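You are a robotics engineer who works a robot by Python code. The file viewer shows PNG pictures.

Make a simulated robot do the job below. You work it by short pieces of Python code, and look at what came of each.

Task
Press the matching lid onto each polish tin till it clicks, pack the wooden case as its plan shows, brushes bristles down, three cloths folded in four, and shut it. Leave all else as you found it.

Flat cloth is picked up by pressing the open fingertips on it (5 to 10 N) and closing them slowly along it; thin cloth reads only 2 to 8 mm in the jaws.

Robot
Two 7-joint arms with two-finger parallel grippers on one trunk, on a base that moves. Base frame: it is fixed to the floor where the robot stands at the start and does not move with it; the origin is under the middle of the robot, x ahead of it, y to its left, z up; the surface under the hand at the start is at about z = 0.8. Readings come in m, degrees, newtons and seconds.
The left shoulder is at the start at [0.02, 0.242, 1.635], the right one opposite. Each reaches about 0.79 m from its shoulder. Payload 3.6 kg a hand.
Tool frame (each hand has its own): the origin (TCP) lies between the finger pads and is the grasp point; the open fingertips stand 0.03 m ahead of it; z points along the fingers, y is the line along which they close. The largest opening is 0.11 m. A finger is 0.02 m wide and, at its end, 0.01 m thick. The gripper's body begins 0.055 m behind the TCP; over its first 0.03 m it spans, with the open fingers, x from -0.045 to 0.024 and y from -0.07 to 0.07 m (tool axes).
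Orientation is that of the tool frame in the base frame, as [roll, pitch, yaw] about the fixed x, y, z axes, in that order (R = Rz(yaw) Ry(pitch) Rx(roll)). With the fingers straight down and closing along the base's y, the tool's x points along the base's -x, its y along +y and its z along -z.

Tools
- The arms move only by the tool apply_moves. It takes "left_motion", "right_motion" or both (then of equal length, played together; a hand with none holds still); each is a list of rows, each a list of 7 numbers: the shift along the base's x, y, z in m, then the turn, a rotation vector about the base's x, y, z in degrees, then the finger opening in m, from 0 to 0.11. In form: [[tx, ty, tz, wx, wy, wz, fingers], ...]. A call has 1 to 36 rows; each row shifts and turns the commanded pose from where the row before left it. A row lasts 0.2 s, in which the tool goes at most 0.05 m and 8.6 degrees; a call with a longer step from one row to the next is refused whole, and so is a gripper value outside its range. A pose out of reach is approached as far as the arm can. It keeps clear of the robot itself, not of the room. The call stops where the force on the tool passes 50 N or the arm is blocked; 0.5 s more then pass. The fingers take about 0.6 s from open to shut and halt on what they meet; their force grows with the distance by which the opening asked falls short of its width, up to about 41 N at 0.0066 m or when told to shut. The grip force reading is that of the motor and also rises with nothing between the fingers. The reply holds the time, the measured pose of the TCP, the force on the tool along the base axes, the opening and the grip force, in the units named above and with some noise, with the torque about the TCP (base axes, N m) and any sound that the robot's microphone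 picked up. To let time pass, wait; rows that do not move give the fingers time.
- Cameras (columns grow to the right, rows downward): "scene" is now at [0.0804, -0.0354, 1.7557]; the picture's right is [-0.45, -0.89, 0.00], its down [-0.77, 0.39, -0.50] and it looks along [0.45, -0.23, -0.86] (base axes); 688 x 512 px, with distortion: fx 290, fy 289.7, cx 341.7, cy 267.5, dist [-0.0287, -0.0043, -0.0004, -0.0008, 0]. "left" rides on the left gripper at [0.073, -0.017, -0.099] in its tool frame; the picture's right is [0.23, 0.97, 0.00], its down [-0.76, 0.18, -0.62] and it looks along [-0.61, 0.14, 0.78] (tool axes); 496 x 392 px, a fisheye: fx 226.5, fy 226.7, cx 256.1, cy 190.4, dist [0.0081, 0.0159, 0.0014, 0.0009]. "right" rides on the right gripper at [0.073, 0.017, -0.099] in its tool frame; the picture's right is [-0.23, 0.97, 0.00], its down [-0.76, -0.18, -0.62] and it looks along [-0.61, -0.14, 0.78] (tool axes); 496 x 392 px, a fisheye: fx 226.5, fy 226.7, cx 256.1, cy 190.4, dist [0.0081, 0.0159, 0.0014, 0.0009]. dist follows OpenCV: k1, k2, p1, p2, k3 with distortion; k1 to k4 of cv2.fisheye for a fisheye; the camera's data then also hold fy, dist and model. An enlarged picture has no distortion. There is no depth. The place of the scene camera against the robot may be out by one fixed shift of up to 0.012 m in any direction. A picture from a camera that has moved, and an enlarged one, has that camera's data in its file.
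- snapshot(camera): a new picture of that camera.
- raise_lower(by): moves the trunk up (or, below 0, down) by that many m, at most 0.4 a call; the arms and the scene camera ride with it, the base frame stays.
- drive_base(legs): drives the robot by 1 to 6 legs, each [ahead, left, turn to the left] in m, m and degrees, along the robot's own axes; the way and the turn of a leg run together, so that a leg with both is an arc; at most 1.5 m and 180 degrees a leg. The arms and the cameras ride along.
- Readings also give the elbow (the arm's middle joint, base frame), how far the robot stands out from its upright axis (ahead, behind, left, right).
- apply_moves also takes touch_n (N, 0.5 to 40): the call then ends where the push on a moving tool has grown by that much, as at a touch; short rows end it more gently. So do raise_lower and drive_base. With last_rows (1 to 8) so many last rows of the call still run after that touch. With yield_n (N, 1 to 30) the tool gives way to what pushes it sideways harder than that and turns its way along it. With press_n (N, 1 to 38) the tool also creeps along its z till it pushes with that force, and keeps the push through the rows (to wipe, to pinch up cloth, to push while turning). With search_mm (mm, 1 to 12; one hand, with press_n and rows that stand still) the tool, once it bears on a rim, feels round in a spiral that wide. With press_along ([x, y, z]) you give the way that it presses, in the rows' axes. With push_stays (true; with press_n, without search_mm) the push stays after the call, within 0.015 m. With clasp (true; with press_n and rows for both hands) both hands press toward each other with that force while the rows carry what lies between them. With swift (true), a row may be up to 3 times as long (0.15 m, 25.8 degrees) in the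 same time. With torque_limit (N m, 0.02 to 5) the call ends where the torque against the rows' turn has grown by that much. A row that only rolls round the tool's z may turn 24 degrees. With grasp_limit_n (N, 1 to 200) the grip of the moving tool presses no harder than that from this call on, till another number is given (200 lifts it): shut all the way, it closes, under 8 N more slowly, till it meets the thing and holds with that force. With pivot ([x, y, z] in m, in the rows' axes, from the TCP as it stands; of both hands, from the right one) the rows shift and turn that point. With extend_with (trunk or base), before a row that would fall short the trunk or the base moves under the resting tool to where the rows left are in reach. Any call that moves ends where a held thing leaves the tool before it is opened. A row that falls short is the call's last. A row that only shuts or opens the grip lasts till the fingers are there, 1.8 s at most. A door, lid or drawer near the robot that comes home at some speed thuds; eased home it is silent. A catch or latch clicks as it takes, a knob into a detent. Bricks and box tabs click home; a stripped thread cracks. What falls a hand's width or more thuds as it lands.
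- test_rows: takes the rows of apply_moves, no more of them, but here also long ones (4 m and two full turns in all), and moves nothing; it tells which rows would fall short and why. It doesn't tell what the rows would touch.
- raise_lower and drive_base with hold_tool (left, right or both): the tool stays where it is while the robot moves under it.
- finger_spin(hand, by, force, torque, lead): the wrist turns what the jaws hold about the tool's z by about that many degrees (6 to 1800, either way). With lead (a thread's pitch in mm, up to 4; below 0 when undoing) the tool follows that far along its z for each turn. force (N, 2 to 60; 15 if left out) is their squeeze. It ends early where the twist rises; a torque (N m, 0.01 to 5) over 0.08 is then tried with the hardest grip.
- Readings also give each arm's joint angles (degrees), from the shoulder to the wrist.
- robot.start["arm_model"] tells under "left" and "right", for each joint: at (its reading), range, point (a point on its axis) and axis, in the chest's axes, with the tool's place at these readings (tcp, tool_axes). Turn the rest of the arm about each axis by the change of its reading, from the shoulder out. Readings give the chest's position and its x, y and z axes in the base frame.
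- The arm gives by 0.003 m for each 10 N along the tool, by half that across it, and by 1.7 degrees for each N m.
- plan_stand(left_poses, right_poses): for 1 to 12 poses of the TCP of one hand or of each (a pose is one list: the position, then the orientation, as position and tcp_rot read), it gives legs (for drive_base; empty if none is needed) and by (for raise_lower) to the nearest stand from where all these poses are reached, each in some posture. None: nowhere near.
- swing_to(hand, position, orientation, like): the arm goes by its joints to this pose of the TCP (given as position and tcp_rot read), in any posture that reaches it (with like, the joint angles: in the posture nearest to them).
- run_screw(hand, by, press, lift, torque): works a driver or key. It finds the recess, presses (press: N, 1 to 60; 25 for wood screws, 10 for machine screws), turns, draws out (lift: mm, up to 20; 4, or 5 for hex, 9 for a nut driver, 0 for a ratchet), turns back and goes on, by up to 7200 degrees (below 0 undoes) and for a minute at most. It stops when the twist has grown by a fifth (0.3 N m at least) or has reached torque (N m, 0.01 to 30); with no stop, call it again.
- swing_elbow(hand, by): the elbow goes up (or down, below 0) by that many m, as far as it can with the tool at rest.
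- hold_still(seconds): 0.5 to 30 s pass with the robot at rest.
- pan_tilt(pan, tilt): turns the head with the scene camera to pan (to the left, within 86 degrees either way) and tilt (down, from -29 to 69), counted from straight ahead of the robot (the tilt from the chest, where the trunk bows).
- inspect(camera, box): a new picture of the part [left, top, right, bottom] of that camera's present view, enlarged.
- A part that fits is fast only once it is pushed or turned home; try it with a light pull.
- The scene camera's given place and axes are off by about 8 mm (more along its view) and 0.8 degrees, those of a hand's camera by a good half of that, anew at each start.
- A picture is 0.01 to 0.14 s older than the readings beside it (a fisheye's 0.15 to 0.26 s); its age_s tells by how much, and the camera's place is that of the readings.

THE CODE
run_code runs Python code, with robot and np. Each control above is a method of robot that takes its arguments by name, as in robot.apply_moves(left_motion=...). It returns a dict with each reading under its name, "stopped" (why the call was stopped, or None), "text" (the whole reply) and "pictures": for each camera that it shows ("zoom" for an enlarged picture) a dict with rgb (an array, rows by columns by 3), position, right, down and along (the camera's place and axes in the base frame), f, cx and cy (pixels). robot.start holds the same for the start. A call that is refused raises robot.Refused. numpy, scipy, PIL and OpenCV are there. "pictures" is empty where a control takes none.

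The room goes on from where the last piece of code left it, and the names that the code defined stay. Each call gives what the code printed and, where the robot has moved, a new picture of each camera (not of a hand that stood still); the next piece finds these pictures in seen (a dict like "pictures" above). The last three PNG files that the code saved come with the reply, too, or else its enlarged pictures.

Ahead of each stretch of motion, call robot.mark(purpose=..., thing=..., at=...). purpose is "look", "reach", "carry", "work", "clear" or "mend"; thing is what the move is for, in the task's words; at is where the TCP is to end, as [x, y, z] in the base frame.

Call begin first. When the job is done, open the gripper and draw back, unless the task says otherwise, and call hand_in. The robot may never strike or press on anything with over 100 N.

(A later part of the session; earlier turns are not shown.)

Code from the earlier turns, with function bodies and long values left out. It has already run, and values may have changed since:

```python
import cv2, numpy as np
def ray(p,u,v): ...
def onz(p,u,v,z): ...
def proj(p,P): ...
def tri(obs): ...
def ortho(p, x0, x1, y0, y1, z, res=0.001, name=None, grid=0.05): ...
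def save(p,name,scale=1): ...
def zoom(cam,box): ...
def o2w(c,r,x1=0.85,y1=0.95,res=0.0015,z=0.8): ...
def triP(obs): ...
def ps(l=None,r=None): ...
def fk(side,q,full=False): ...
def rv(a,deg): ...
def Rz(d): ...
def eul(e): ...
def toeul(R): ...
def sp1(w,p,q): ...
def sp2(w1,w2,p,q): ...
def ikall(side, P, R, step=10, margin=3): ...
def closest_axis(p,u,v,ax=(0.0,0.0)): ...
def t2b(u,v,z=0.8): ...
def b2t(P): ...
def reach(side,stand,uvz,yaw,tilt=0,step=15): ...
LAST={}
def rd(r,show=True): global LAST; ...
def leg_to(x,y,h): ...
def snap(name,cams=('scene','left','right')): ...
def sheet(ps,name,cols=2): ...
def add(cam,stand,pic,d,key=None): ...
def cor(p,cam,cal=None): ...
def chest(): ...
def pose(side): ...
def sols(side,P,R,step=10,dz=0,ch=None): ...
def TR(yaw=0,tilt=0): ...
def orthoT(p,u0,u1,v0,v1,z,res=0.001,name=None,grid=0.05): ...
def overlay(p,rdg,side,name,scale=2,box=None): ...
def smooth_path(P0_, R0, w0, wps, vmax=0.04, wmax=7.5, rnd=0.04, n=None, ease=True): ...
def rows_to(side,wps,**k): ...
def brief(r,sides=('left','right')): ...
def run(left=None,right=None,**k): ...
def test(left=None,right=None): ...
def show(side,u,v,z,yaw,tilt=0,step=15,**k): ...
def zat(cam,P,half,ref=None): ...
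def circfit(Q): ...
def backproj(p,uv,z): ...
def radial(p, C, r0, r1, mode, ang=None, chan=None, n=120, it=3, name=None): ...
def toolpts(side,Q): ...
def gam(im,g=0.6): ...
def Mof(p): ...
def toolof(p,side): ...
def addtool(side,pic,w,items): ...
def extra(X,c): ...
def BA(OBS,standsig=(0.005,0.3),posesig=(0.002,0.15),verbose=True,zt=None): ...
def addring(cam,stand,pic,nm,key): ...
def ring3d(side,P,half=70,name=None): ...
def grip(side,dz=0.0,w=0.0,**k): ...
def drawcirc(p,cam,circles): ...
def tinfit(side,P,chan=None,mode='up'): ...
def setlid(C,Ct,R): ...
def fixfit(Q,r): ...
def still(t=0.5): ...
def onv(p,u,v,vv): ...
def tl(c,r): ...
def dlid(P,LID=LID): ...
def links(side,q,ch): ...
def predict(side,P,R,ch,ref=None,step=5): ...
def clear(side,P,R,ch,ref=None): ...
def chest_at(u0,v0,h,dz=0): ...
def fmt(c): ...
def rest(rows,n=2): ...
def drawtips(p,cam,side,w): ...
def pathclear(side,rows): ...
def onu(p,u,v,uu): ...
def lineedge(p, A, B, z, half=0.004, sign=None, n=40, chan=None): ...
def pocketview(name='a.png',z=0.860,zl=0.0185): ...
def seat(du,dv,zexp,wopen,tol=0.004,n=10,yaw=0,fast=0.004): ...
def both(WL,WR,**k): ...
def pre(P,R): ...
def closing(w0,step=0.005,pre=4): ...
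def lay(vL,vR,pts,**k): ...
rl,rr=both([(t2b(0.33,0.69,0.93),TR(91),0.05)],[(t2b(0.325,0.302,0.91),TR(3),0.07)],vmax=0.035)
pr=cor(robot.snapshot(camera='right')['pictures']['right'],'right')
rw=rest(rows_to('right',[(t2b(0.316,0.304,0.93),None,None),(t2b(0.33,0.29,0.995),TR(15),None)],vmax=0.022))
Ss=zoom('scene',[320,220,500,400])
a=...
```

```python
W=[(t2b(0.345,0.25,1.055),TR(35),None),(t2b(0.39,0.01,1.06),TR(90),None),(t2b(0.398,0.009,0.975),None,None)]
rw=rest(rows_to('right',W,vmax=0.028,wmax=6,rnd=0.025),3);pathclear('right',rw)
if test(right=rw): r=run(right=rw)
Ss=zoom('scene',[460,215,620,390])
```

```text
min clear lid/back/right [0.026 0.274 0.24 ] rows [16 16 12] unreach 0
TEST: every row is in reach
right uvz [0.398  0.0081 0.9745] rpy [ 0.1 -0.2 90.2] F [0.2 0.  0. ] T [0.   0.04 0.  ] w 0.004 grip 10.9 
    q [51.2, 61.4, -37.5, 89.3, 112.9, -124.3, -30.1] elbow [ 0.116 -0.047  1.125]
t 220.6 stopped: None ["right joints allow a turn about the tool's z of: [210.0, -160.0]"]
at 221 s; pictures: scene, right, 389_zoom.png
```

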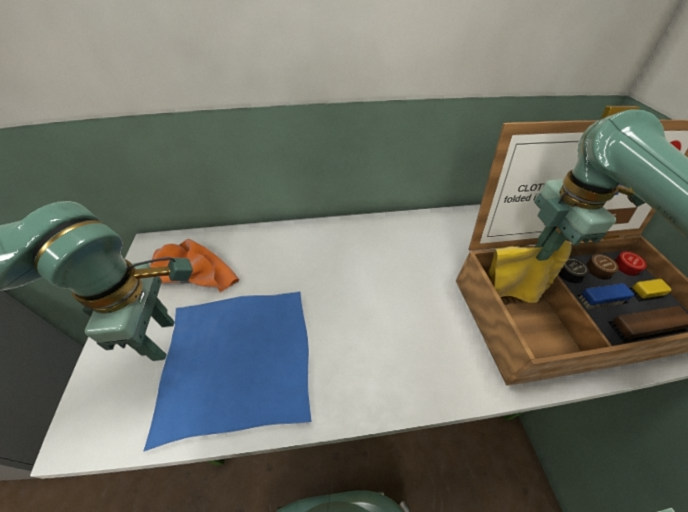

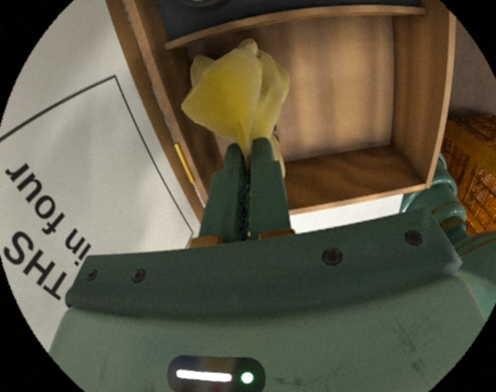

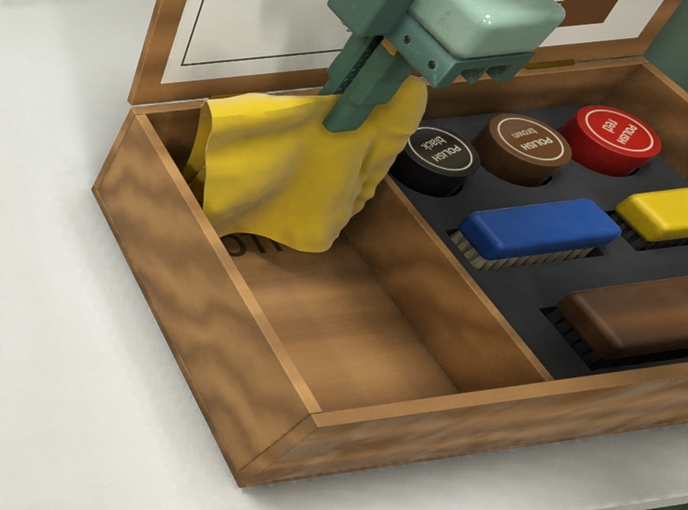

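```python
W=[(t2b(0.397,0.009,0.946),None,None),(t2b(0.35,0.009,0.915),None,None),(t2b(0.305,0.009,0.874),None,None),(t2b(0.285,0.009,0.862),None,None)]
r=run(right=rest(rows_to('right',W,vmax=0.016,rnd=0.02),2))
Ss=zoom('scene',[470,245,620,390]);a=zoom('right',[80,0,340,230]);sheet([Ss,a],'a.png')
```

```text
right uvz [0.285  0.0092 0.8629] rpy [ 0.3 -0.2 90.2] F [ 0.5 -0.2  0.2] T [ 0.02  0.06 -0.01] w 0.004 grip 11.0 
    q [15.5, 76.0, -30.6, 107.2, 95.4, -88.4, -39.3] elbow [ 0.022 -0.081  1.14 ]
t 224.0 stopped: None ["right joints allow a turn about the tool's z of: [210.0, -130.0]"]
at 224 s; pictures: scene, right, a.png
```

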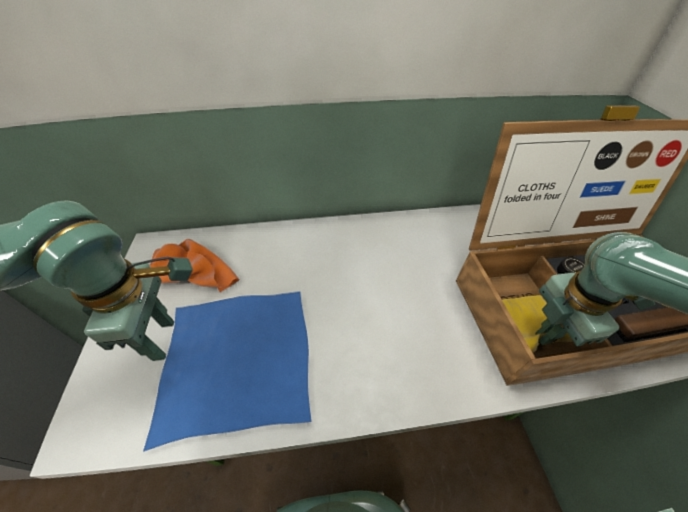

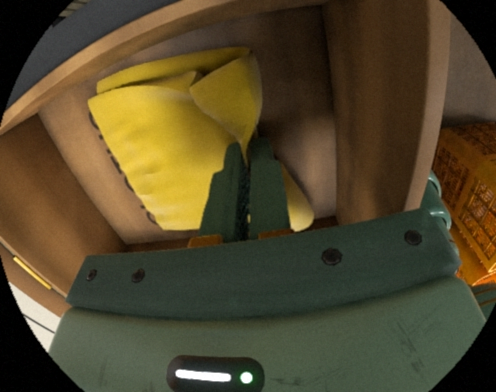

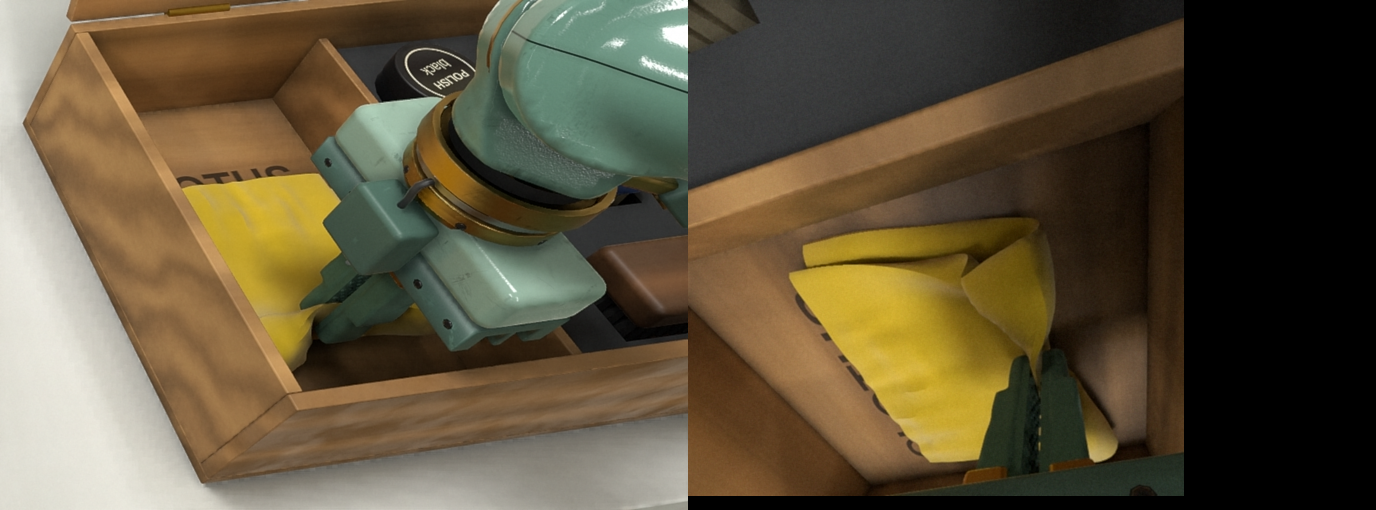

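```python
robot.mark(purpose='clear',thing='yellow cloth in the bay',at=t2b(0.30,0.02,0.96).tolist())
d=t2b(-0.005,0,0)
op=[[*d,0,0,0,0.016],[*d,0,0,0,0.030],[*d,0,0,0,0.042],[0,0,0.005,0,0,0,0.042],[0,0,0.02,0,0,0,0.042],[0,0,0.03,0,0,0,0.042],[*t2b(0.012,0,0.03),0,0,0,0.045],[*t2b(0.012,0.005,0.012),0,0,0,0.05]]
r=run(right=rest(op))
Ss=zoom('scene',[470,245,620,390]);a=zoom('right',[130,10,350,230]);sheet([gam(Ss,.8),gam(a,.8)],'a.png')
save(gam(orthoT(cor(robot.snapshot(camera='right')['pictures']['right'],'right'),0.20,0.47,-0.09,0.12,0.82,0.0004,None,0.02),.8),'b.png')
```

```text
right uvz [0.2943 0.0147 0.9604] rpy [-0.1 -0.2 90.2] F [ 0.2 -0.2  0.2] T [0.01 0.04 0.  ] w 0.0498 grip 0.0 
    q [23.4, 81.9, -25.5, 113.4, 111.7, -103.3, -31.1] elbow [ 0.026 -0.089  1.179]
t 226.2 stopped: None ["right joints allow a turn about the tool's z of: [200.0, -150.0]"]
at 226 s; pictures: scene, right, a.png, b.png
```

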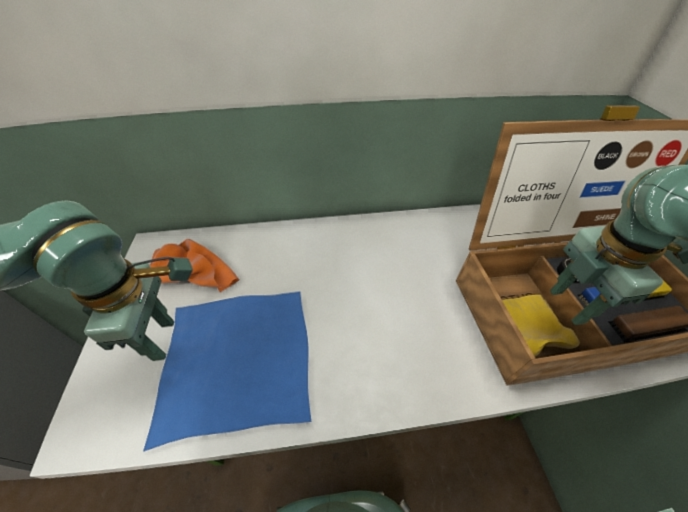

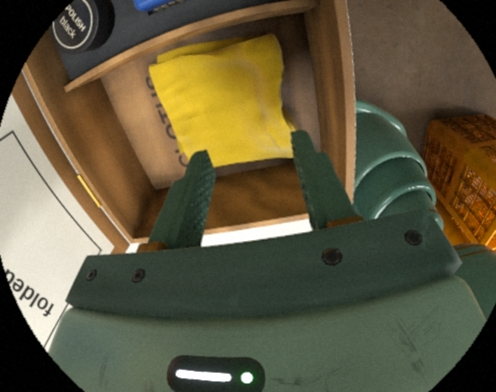

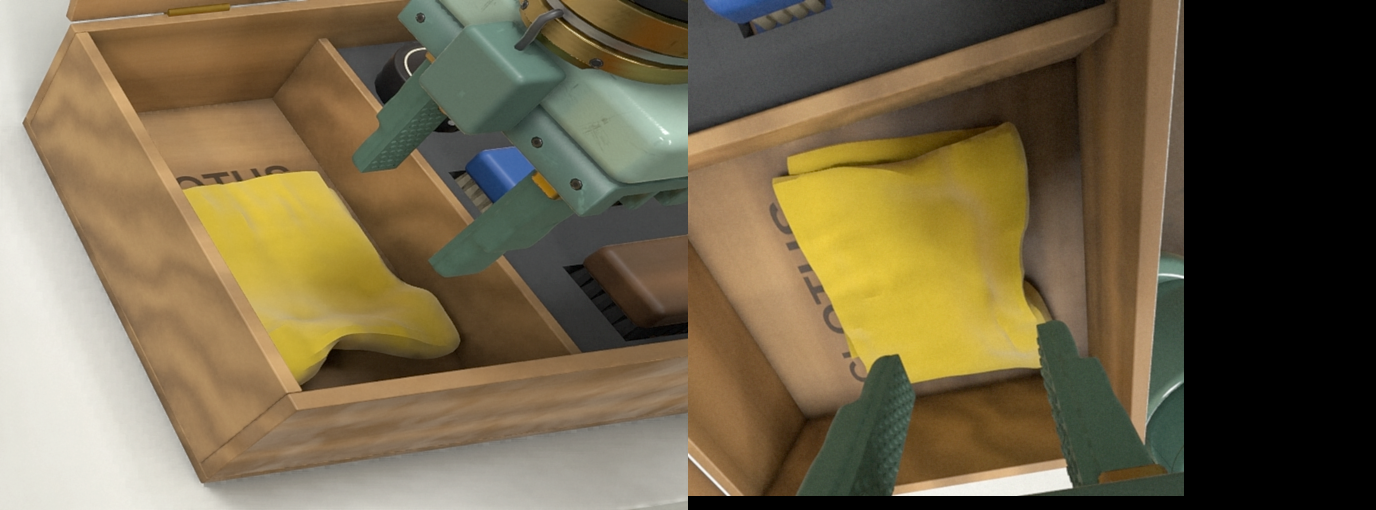

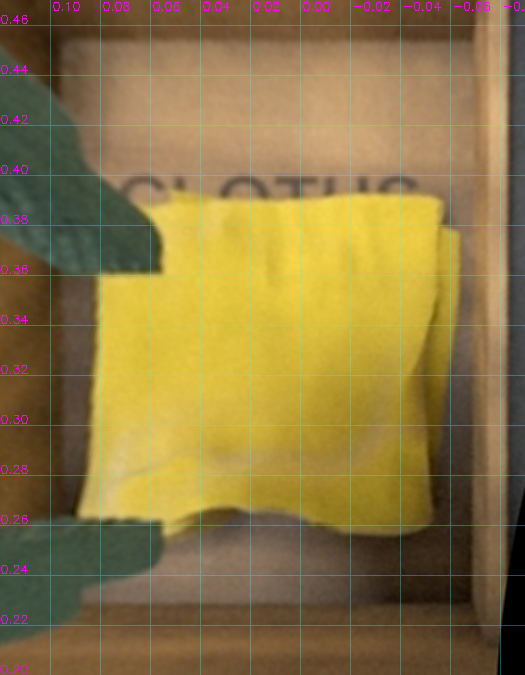

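```python
robot.mark(purpose='reach',thing='blue cloth',at=t2b(0.343,0.60,0.833).tolist())
W=[(t2b(0.33,0.16,0.96),TR(90),0.05),(t2b(0.35,0.50,0.935),TR(92),None),(t2b(0.35,0.513,0.90),None,None)]
rl,rr=both([(t2b(0.34,0.69,0.90),TR(92),0.05)],W,rnd=0.03);pathclear('right',rr)
if test(left=rl,right=rr): r=run(left=rest(rl),right=rest(rr))
```

```text
min clear lid/back/right [0.095 0.321 0.211] rows [ 3 12  0] unreach 0
TEST: every row is in reach
left uvz [0.3402 0.6905 0.8997] rpy [ 0.  -0.2 91.9] F [0.5 0.1 0.2] T [-0.01  0.07  0.01] w 0.0492 grip 0.1 
    q [82.8, 51.2, -99.0, 112.4, -132.3, 89.7, -50.7] elbow [0.192 0.927 1.17 ]
right uvz [0.3499 0.5131 0.8993] rpy [ 0.1  0.2 92. ] F [ 0.4 -0.2  0.4] T [0.04 0.07 0.  ] w 0.0498 grip 0.1 
    q [58.2, -1.0, -67.2, 82.7, 94.4, -129.6, 25.3] elbow [0.235 0.251 1.042]
t 229.7 stopped: None ["left joints allow a turn about the tool's z of: [130.0, -250.0]", "right joints allow a turn about the tool's z of: [150.0, -190.0]"]
at 230 s; pictures: scene, right, left
```

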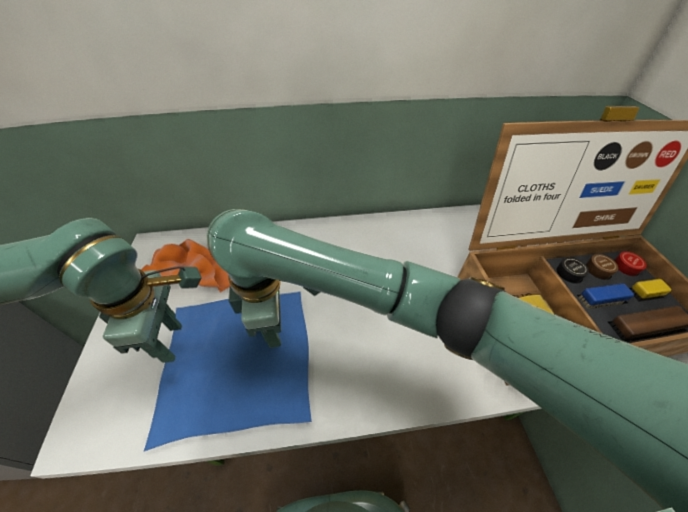

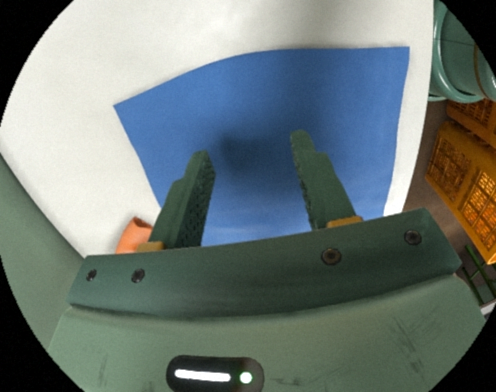

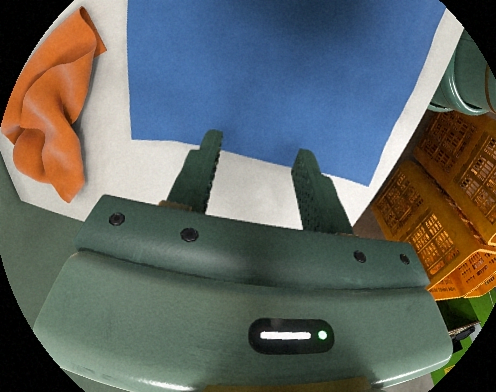

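```python
pr=cor(seen['right'],'right');pl=cor(seen['left'],'left');O4=zoom('left',[0,0,125,210])
a,b=b2t(onz(pr,114,105,0.806)),b2t(onz(pr,409,46,0.806));print('right',a,b,(a+b)/2)
c,d=b2t(onz(pl,132,139,0.803)),b2t(onz(pl,369,186,0.803));print('left',c,d,(c+d)/2)
mr=(a+b)/2;ml=(c+d)/2;sl=-0.039
uR=mr[0]+sl*(0.513-mr[1])+0.010;uL=ml[0]+sl*(0.69-ml[1])+0.010;print(uR,uL)
rl,rr=both([(t2b(uL,0.69,0.839),TR(92.2),0.05)],[(t2b(uR,0.513,0.843),TR(92.2),0.05)],vmax=0.025)
r=run(left=rl,right=rr)
robot.mark(purpose='work',thing='pinch up the blue cloth for the first fold',at=t2b(0.343,0.60,0.832).tolist())
cl=closing(0.05,pre=3)
r=run(left=cl,right=cl,press_n=7)
```

```text
right [0.4731 0.4674 0.806 ] [0.2054 0.4616 0.806 ] [0.3392 0.4645 0.806 ]
left [0.461  0.7387 0.803 ] [0.1898 0.7296 0.803 ] [0.3254 0.7342 0.803 ]
0.34735022942994476 0.3370937923963069
left uvz [0.337  0.6899 0.8383] rpy [ 0.2  0.1 92.3] F [-0.1  0.2  0.1] T [-0.03 -0.02  0.01] w 0.0492 grip 0.1 
    q [75.4, 48.3, -100.5, 106.7, -136.2, 82.7, -47.8] elbow [0.193 0.916 1.139]
right uvz [0.3473 0.5127 0.8427] rpy [ 0.   0.2 92.4] F [0.1 0.  0.5] T [0.   0.03 0.01] w 0.0498 grip 0.0 
    q [52.8, -1.6, -68.4, 77.1, 82.8, -119.5, 15.1] elbow [0.216 0.254 1.019]
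t 231.4 stopped: None ["left joints allow a turn about the tool's z of: [140.0, -240.0]", "right joints allow a turn about the tool's z of: [160.0, -180.0]"]
left uvz [0.3362 0.689  0.8301] rpy [ 0.2  0.  92.2] F [-1.  -0.6  7.9] T [-0.06  0.08  0.  ] w 0.002 grip 41.2 
    q [74.3, 47.8, -100.5, 105.6, -136.4, 81.6, -47.7] elbow [0.194 0.914 1.134]
right uvz [0.3462 0.5136 0.8316] rpy [ 0.1  0.2 92.5] F [-0.7  0.7  5.3] T [0.06 0.1  0.01] w 0.002 grip 41.1 
    q [52.1, -2.0, -68.8, 75.3, 80.6, -117.1, 12.9] elbow [0.212 0.257 1.016]
t 236.0 stopped: None ["left joints allow a turn about the tool's z of: [140.0, -240.0]", "right joints allow a turn about the tool's z of: [160.0, -180.0]"]
at 236 s; pictures: scene, right, left, 403_zoom.png
```

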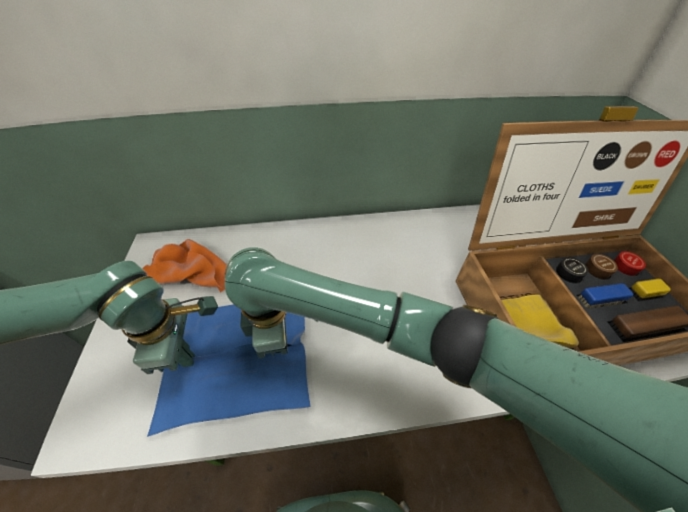

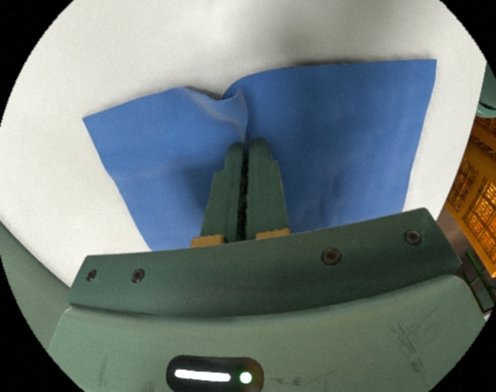

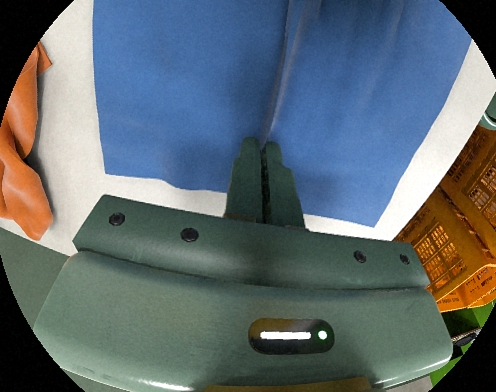

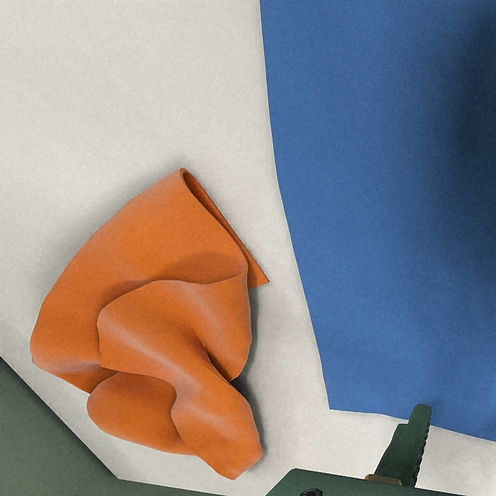

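```python
pr=cor(seen['right'],'right');pl=cor(seen['left'],'left')
print(b2t(onz(pr,82,118,0.805)),b2t(onz(pr,437,59,0.805)),b2t(onz(pl,105,174,0.802)),b2t(onz(pl,374,227,0.802)))
robot.mark(purpose='work',thing='fold the blue cloth in half',at=t2b(0.27,0.46,0.845).tolist())
rl,rr=both([(t2b(0.337,0.688,0.965),None,None),(t2b(0.42,0.545,0.978),TR(90),None)],[(t2b(0.347,0.5145,0.967),None,None),(t2b(0.424,0.371,0.981),TR(90),None)],vmax=0.022,rnd=0.03)
if test(left=rl,right=rr): r=run(left=rest(rl,2),right=rest(rr,2))
Ss=zoom('scene',[190,220,400,380])
```

```text
[0.449  0.4605 0.805 ] [0.2271 0.462  0.805 ] [0.45   0.7336 0.802 ] [0.2105 0.7302 0.802 ]
TEST: every row is in reach
left uvz [0.4201 0.5451 0.9746] rpy [ 0.  -0.1 90.3] F [-0.   0.2  0.2] T [-0.05 -0.02  0.02] w 0.002 grip 40.6 
    q [91.9, 22.8, -94.6, 89.3, -125.1, 100.5, -54.0] elbow [0.28  0.797 1.2  ]
right uvz [0.4257 0.3705 0.9786] rpy [-0.1 -0.2 89.8] F [0. 0. 0.] T [0.01 0.03 0.02] w 0.002 grip 41.1 
    q [67.9, 17.8, -59.2, 88.4, 113.8, -138.7, 21.6] elbow [0.258 0.147 1.093]
t 239.5 stopped: None ["left joints allow a turn about the tool's z of: [120.0, -250.0]", "right joints allow a turn about the tool's z of: [160.0, -200.0]"]
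at 240 s; pictures: scene, right, left, 409_zoom.png
```

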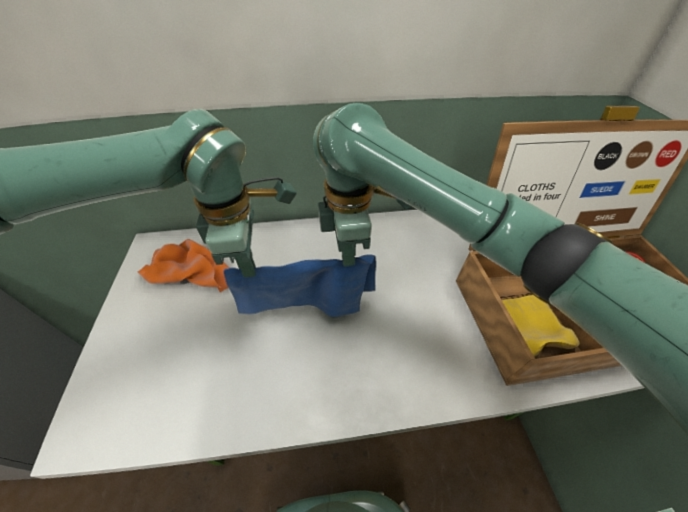

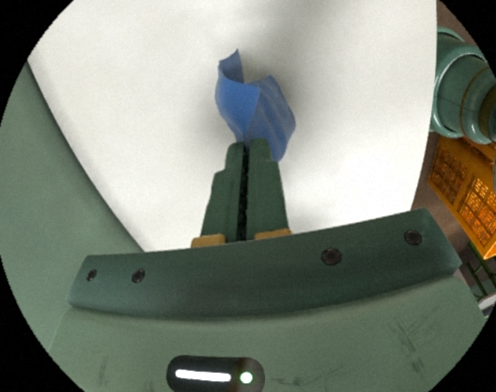

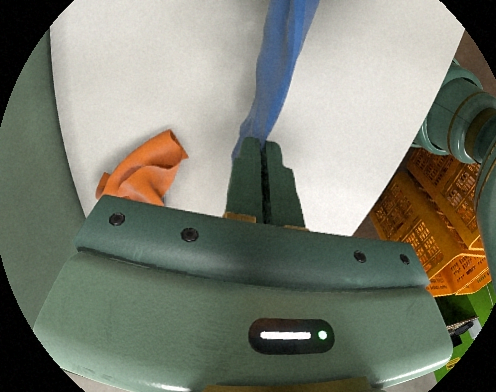

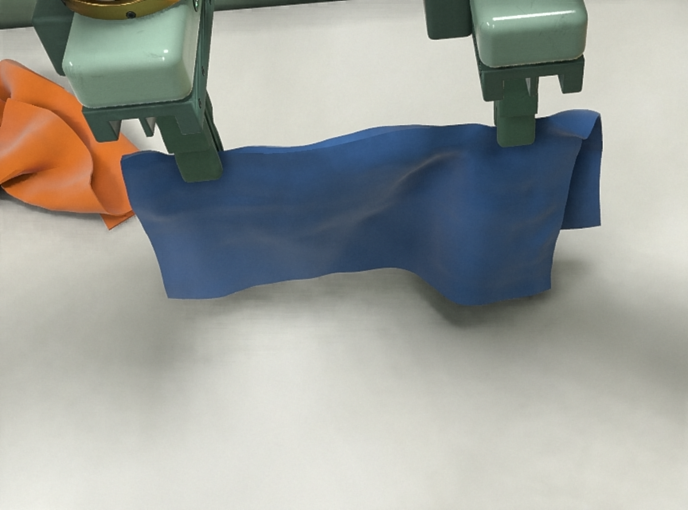

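```python
rl,rr=lay(0.5455,0.3705,[(0.412,0.952),(0.355,0.915),(0.30,0.868),(0.265,0.845)],vmax=0.02,rnd=0.03)
if test(left=rl,right=rr): r=run(left=rest(rl,1),right=rest(rr,1))
Ss=zoom('scene',[180,270,420,450])
```

```text
TEST: every row is in reach
left uvz [0.2653 0.5454 0.8458] rpy [ 0.  -0.2 90.3] F [-0.1  0.2  0.1] T [-0.04 -0.06  0.02] w 0.002 grip 41.4 
    q [74.8, 28.2, -103.8, 114.4, -145.4, 92.0, -25.4] elbow [0.247 0.824 1.113]
right uvz [0.269  0.37   0.8491] rpy [ 0.  -0.1 89.9] F [ 0.2 -0.2  0.2] T [0.03 0.04 0.02] w 0.002 grip 41.0 
    q [40.9, 25.8, -64.6, 114.6, 90.5, -130.6, 28.9] elbow [0.159 0.106 0.992]
t 244.0 stopped: None ["left joints allow a turn about the tool's z of: [180.0, -210.0]", "right joints allow a turn about the tool's z of: [140.0, -200.0]"]
at 244 s; pictures: scene, right, left, 413_zoom.png
```

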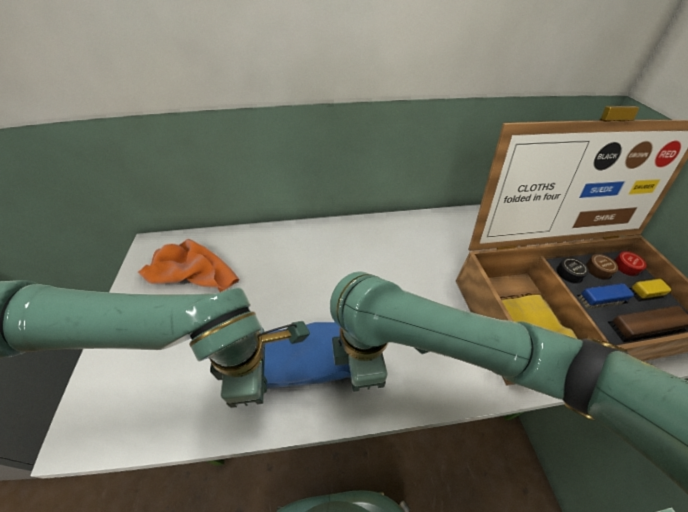

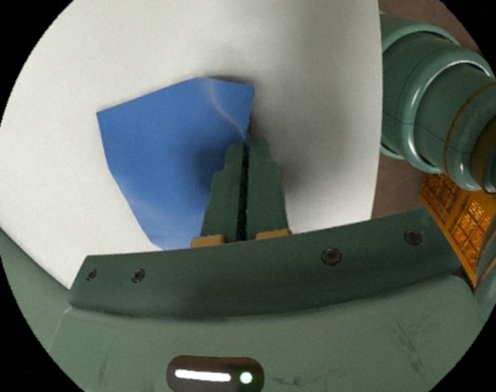

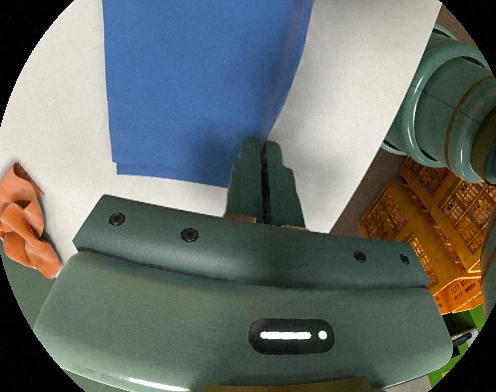

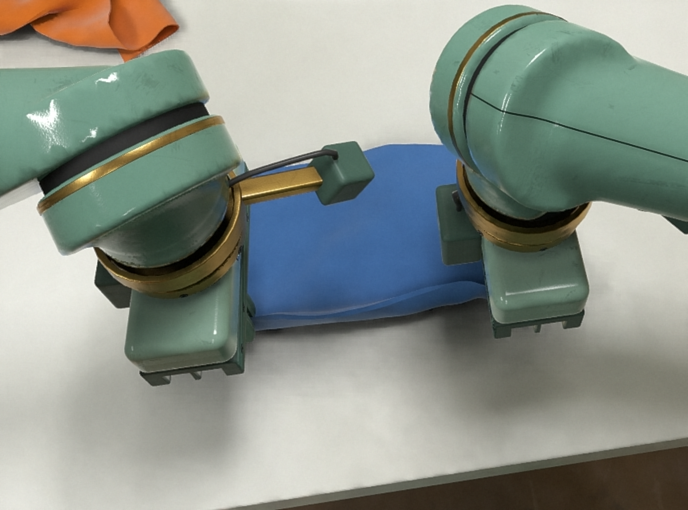

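```python
robot.mark(purpose='clear',thing='blue cloth, folded in half',at=t2b(0.245,0.46,0.88).tolist())
d=t2b(-0.008,0,0)
op=[[*d,0,0,0,0.016],[*d,0,0,0,0.032],[*d,0,0,0,0.048],[0,0,0.005,0,0,0,0.055],[0,0,0.02,0,0,0,0.055],[0,0,0.02,0,0,0,0.055]]
r=run(left=op,right=op)
robot.mark(purpose='reach',thing='blue cloth, middle of the strip',at=t2b(0.315,0.455,0.84).tolist())
rl,rr=both([(t2b(0.30,0.62,0.93),TR(70),0.055),(t2b(0.47,0.74,0.96),TR(10),0.05)],[(t2b(0.27,0.39,0.91),TR(70),0.06),(t2b(0.32,0.457,0.91),TR(0),0.068)],vmax=0.035)
if test(left=rl,right=rr): r=run(left=rest(rl),right=rest(rr))
Ss=zoom('scene',[190,280,400,440]);pr=cor(robot.snapshot(camera='right')['pictures']['right'],'right')
sheet([gam(orthoT(pr,0.20,0.44,0.28,0.64,0.810,0.0005,None,0.02),.8),gam(orthoT(cor(Ss,'scene'),0.20,0.44,0.28,0.64,0.807,0.0005,None,0.02),.8)],'a.png',1)
```

```text
left uvz [0.2408 0.5453 0.8905] rpy [ 0.1  0.2 90.3] F [0.1 0.1 0. ] T [-0.02  0.02 -0.01] w 0.0551 grip 0.1 
    q [78.5, 29.2, -101.8, 123.8, -145.2, 99.2, -22.2] elbow [0.253 0.829 1.132]
right uvz [0.2442 0.37   0.8937] rpy [ 0.1 -0.1 90. ] F [ 0.1 -0.1  0.1] T [0.02 0.04 0.01] w 0.0551 grip 0.1 
    q [48.5, 28.2, -69.5, 124.2, 102.6, -136.1, 43.5] elbow [0.183 0.095 1.018]
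t 245.7 stopped: None ["left joints allow a turn about the tool's z of: [190.0, -210.0]", "right joints allow a turn about the tool's z of: [130.0, -220.0]"]
TEST: every row is in reach
left uvz [0.471  0.7401 0.9596] rpy [-0.2  0.   9.9] F [ 0.2  0.4 -0.2] T [-0.05  0.01  0.01] w 0.0488 grip 0.1 
    q [99.9, 41.2, -109.6, 80.7, -110.1, 87.3, -157.5] elbow [0.234 0.887 1.231]
right uvz [0.3212 0.4571 0.9098] rpy [-0.1 -0.3  0. ] F [ 0.2 -0.2  0.2] T [0.03 0.05 0.  ] w 0.068 grip 0.0 
    q [63.7, 12.5, -75.7, 99.6, 103.1, -125.0, 124.1] elbow [0.248 0.179 1.063]
t 249.4 stopped: None ["left joints allow a turn about the tool's z of: [10.0, -350.0]", "right joints allow a turn about the tool's z of: [50.0, -310.0]"]
at 249 s; pictures: scene, right, left, a.png
```

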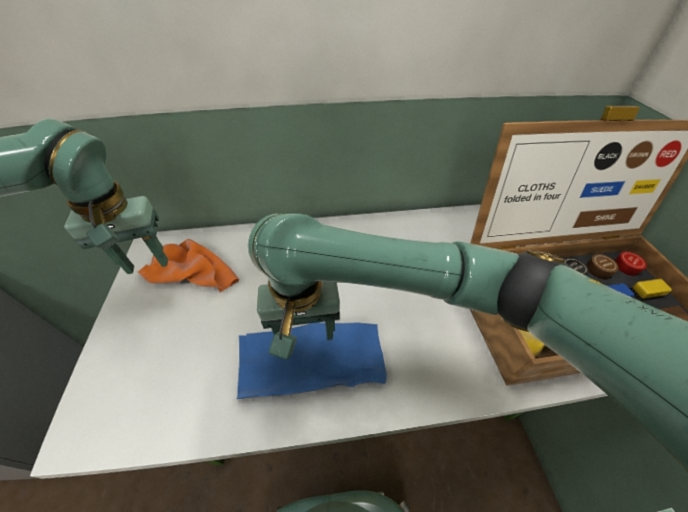

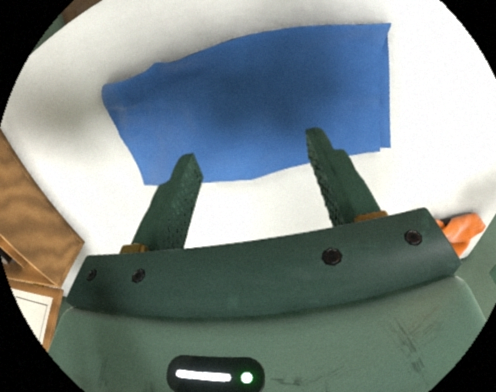

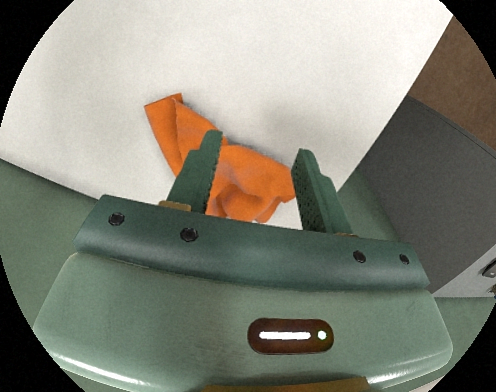

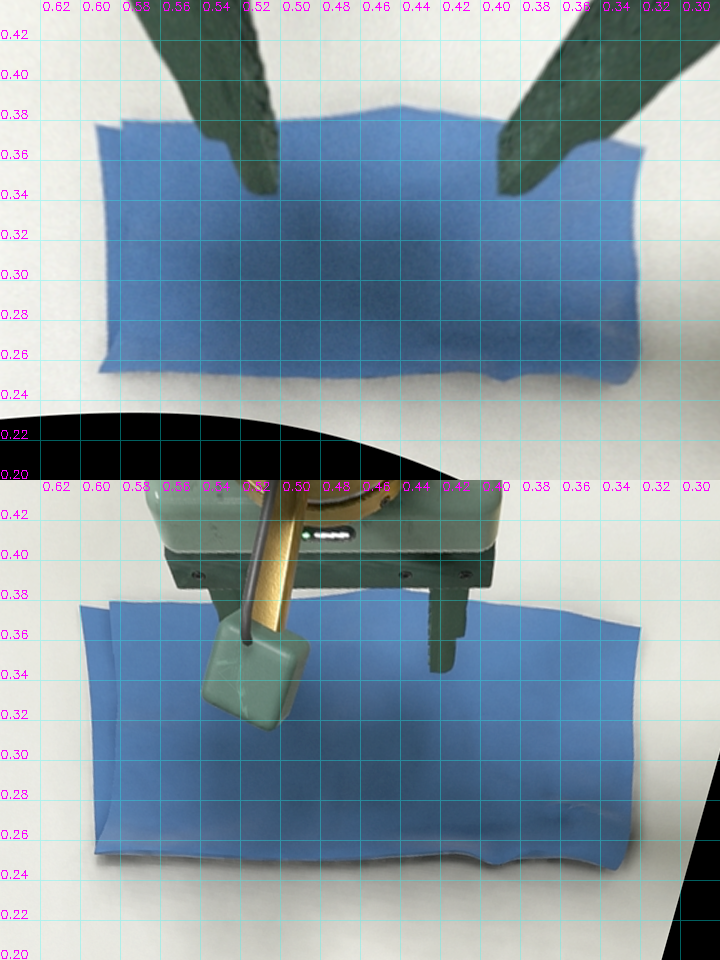

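```python
O5=zoom('left',[130,75,320,235])
r=run(right=rows_to('right',[(t2b(0.314,0.463,0.87),TR(-1),0.062),(t2b(0.314,0.463,0.844),None,None)],vmax=0.03))
robot.mark(purpose='work',thing='pinch up the blue cloth for the second fold',at=t2b(0.314,0.463,0.834).tolist())
r=run(right=closing(0.062,pre=3),press_n=8)
a=zoom('right',[90,0,420,220])
if 0.003<=LAST['right_width']<=0.009:
    robot.mark(purpose='carry',thing='blue cloth, folded in four, into the cloth bay',at=t2b(0.375,0.012,0.872).tolist())
    r=run(right=rest(rows_to('right',[(t2b(0.314,0.463,0.95),None,None),(t2b(0.32,0.40,1.0),TR(20),None)],vmax=0.022)))
Ss=zoom('scene',[250,220,450,400]);sheet([gam(a,.8),gam(Ss,.8)],'a.png')
```

```text
right uvz [0.3139 0.4633 0.844 ] rpy [ 0.1  0.1 -1. ] F [0.  0.  0.5] T [0.02 0.02 0.01] w 0.062 grip 0.1 
    q [54.8, 10.5, -75.9, 93.6, 89.1, -118.4, 116.7] elbow [0.221 0.189 1.023]
t 250.5 stopped: None ["right joints allow a turn about the tool's z of: [50.0, -280.0]"]
right uvz [0.3139 0.4632 0.833 ] rpy [-0.2  0.2 -1.3] F [ 0.2 -0.8  7.4] T [-0.02  0.05 -0.01] w 0.0076 grip 38.1 
    q [53.5, 10.5, -76.0, 92.5, 86.6, -116.2, 115.0] elbow [0.216 0.189 1.018]
t 255.9 stopped: None ["right joints allow a turn about the tool's z of: [60.0, -280.0]"]
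right uvz [0.3196 0.3995 0.9967] rpy [ 0.3  0.1 20.1] F [ 0.1  0.  -0.2] T [-0.    0.02  0.01] w 0.0073 grip 37.0 
    q [73.3, 22.5, -71.7, 112.2, 122.9, -134.6, 113.9] elbow [0.261 0.125 1.117]
t 258.6 stopped: None ["right joints allow a turn about the tool's z of: [70.0, -300.0]"]
at 259 s; pictures: scene, right, a.png
```

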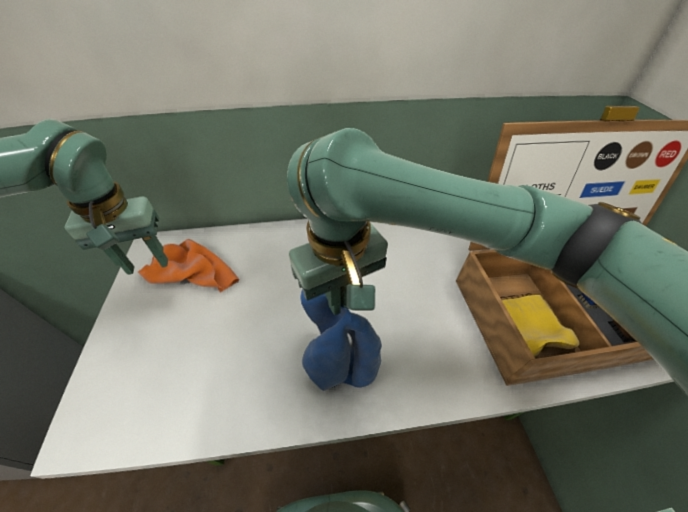

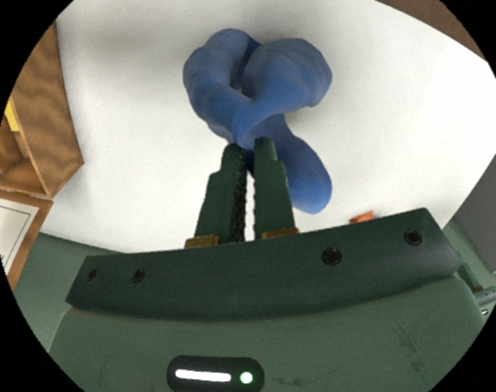

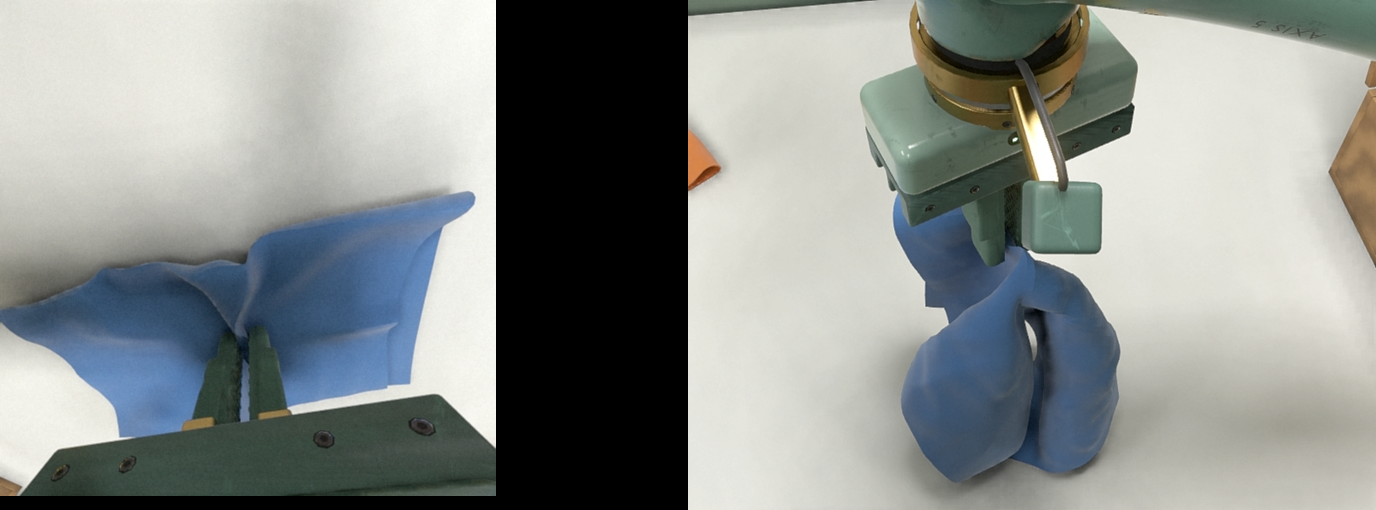

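```python
a=zoom('right',[165,10,345,220]);b=zoom('right',[215,110,290,190]);Ss=zoom('scene',[285,280,400,395])
sheet([gam(a,.7),gam(b,.7)],'a.png');save(gam(Ss,.7),'b.png',1.5)
save(gam(zoom('left',[0,0,200,200]),.8),'c.png')
```

```text
at 259 s; pictures: a.png, b.png, c.png
```

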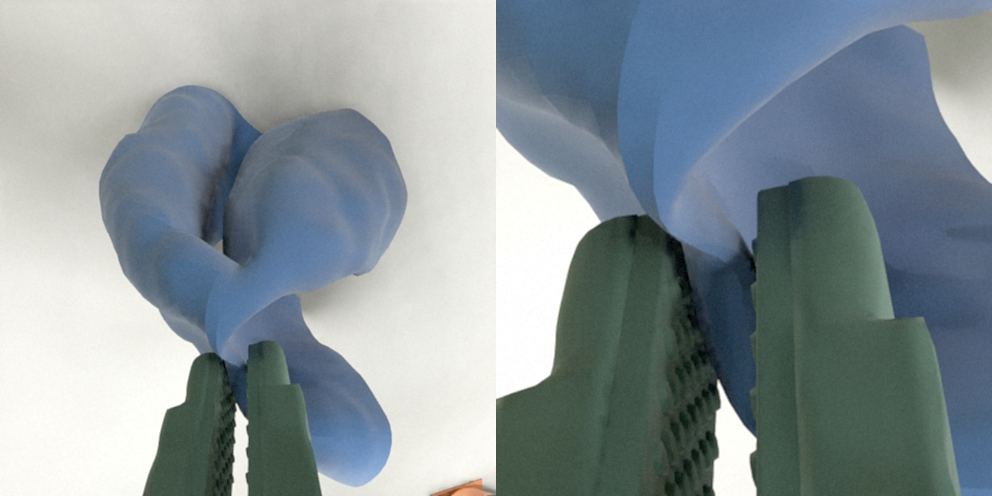

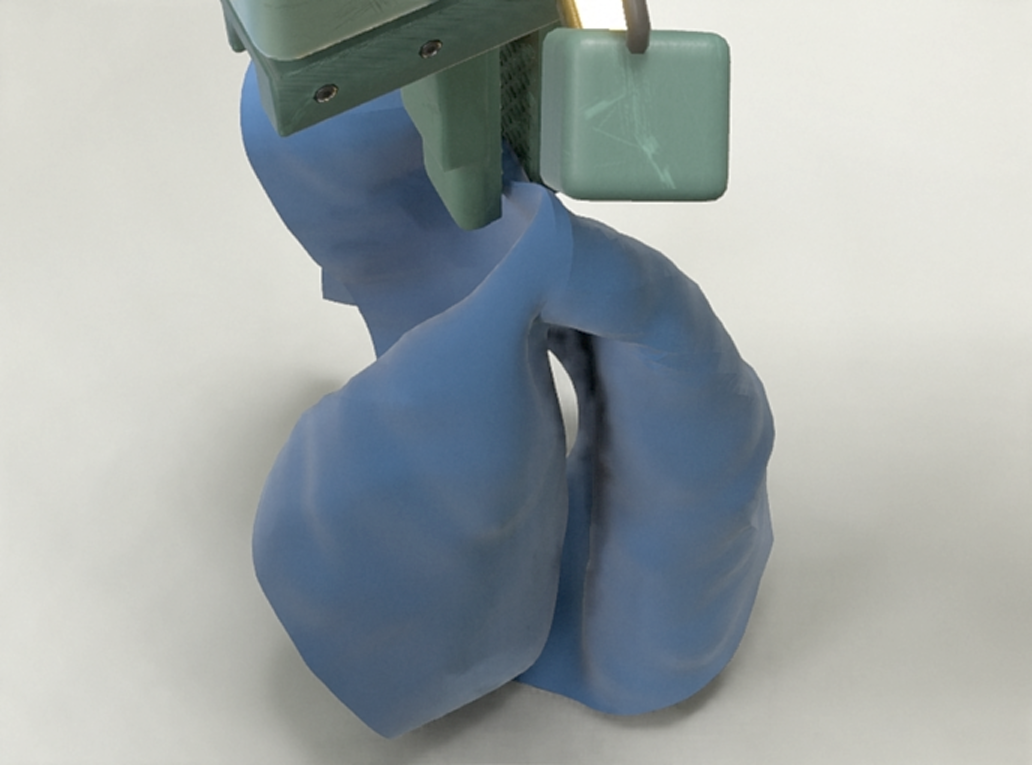

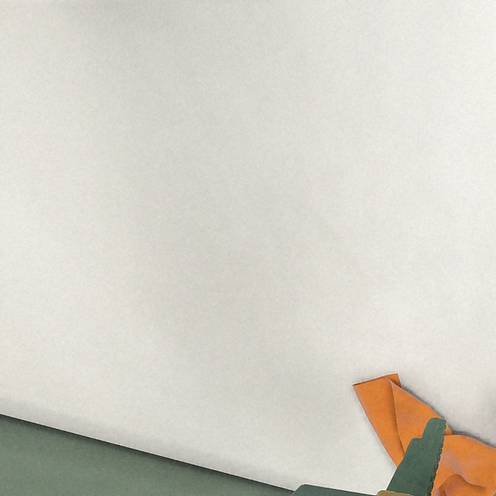

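```python
pa=cor(a,'right');ps_=cor(Ss,'scene');tip=b2t(toolpts('right',[[0,0,0.03]])[0]);print(tip)
def epi(p,u,v,q,zs):
    for z in zs:
        X=onz(p,u,v,z);print('   z',z,b2t(X).round(3),'dist',np.linalg.norm(b2t(X)-tip).round(3),proj(q,X)[0].round(0))
for nm,q in[('left lobe tip',(390,738)),('left corner',(323,299)),('right lobe bottom',(640,714)),('left lobe side',(253,545))]:
    print(nm);epi(ps_,q[0]/1.5,q[1]/1.5,pa,[0.803,0.83,0.86,0.89,0.92])
```

```text
[0.3197 0.3994 0.9667]
left lobe tip
   z 0.803 [0.248 0.442 0.803] dist 0.184 [340. 119.]
   z 0.83 [0.24  0.442 0.83 ] dist 0.164 [353.  98.]
   z 0.86 [0.23  0.441 0.86 ] dist 0.145 [372.  66.]
   z 0.89 [0.221 0.44  0.89 ] dist 0.132 [399.  21.]
   z 0.92 [0.211 0.44  0.92 ] dist 0.125 [441. -49.]
left corner
   z 0.803 [0.383 0.45  0.803] dist 0.183 [304. 346.]
   z 0.83 [0.368 0.45  0.83 ] dist 0.153 [311. 343.]
   z 0.86 [0.35  0.449 0.86 ] dist 0.121 [322. 338.]
   z 0.89 [0.333 0.448 0.89 ] dist 0.092 [335. 332.]
   z 0.92 [0.316 0.447 0.92 ] dist 0.067 [354. 324.]
right lobe bottom
   z 0.803 [0.246 0.374 0.803] dist 0.181 [218.  92.]
   z 0.83 [0.237 0.377 0.83 ] dist 0.161 [221.  68.]
   z 0.86 [0.228 0.381 0.86 ] dist 0.142 [227.  32.]
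   z 0.89 [0.218 0.384 0.89 ] dist 0.128 [235. -20.]
   z 0.92 [0.209 0.387 0.92 ] dist 0.121 [ 248. -101.]
left lobe side
   z 0.803 [0.307 0.476 0.803] dist 0.181 [368. 242.]
   z 0.83 [0.295 0.474 0.83 ] dist 0.158 [380. 231.]
   z 0.86 [0.282 0.471 0.86 ] dist 0.134 [399. 216.]
   z 0.89 [0.269 0.469 0.89 ] dist 0.115 [424. 196.]
   z 0.92 [0.257 0.466 0.92 ] dist 0.103 [460. 166.]
at 259 s; pictures: none, as the robot has not moved
```

```python
robot.mark(purpose='mend',thing='blue cloth, whose lower layer slipped from the pinch',at=t2b(0.30,0.42,1.07).tolist())
rw=rest(rows_to('right',[(t2b(0.31,0.42,1.07),TR(0),None)],vmax=0.022),3)
if test(right=rw): r=run(right=rw)
a=zoom('right',[155,10,355,220]);Ss=zoom('scene',[250,250,410,420]);sheet([gam(a,.7),gam(Ss,.7)],'a.png')
```

```text
TEST: every row is in reach
right uvz [0.3101 0.4204 1.07  ] rpy [ 0.  -0.1  0.1] F [ 0.2 -0.2  0. ] T [0.01 0.03 0.  ] w 0.0073 grip 37.5 
    q [90.1, 20.0, -76.5, 111.7, 134.7, -128.7, 136.9] elbow [0.285 0.138 1.198]
t 261.1 stopped: None ["right joints allow a turn about the tool's z of: [100.0, -330.0]"]
at 262 s; pictures: scene, right, a.png
```

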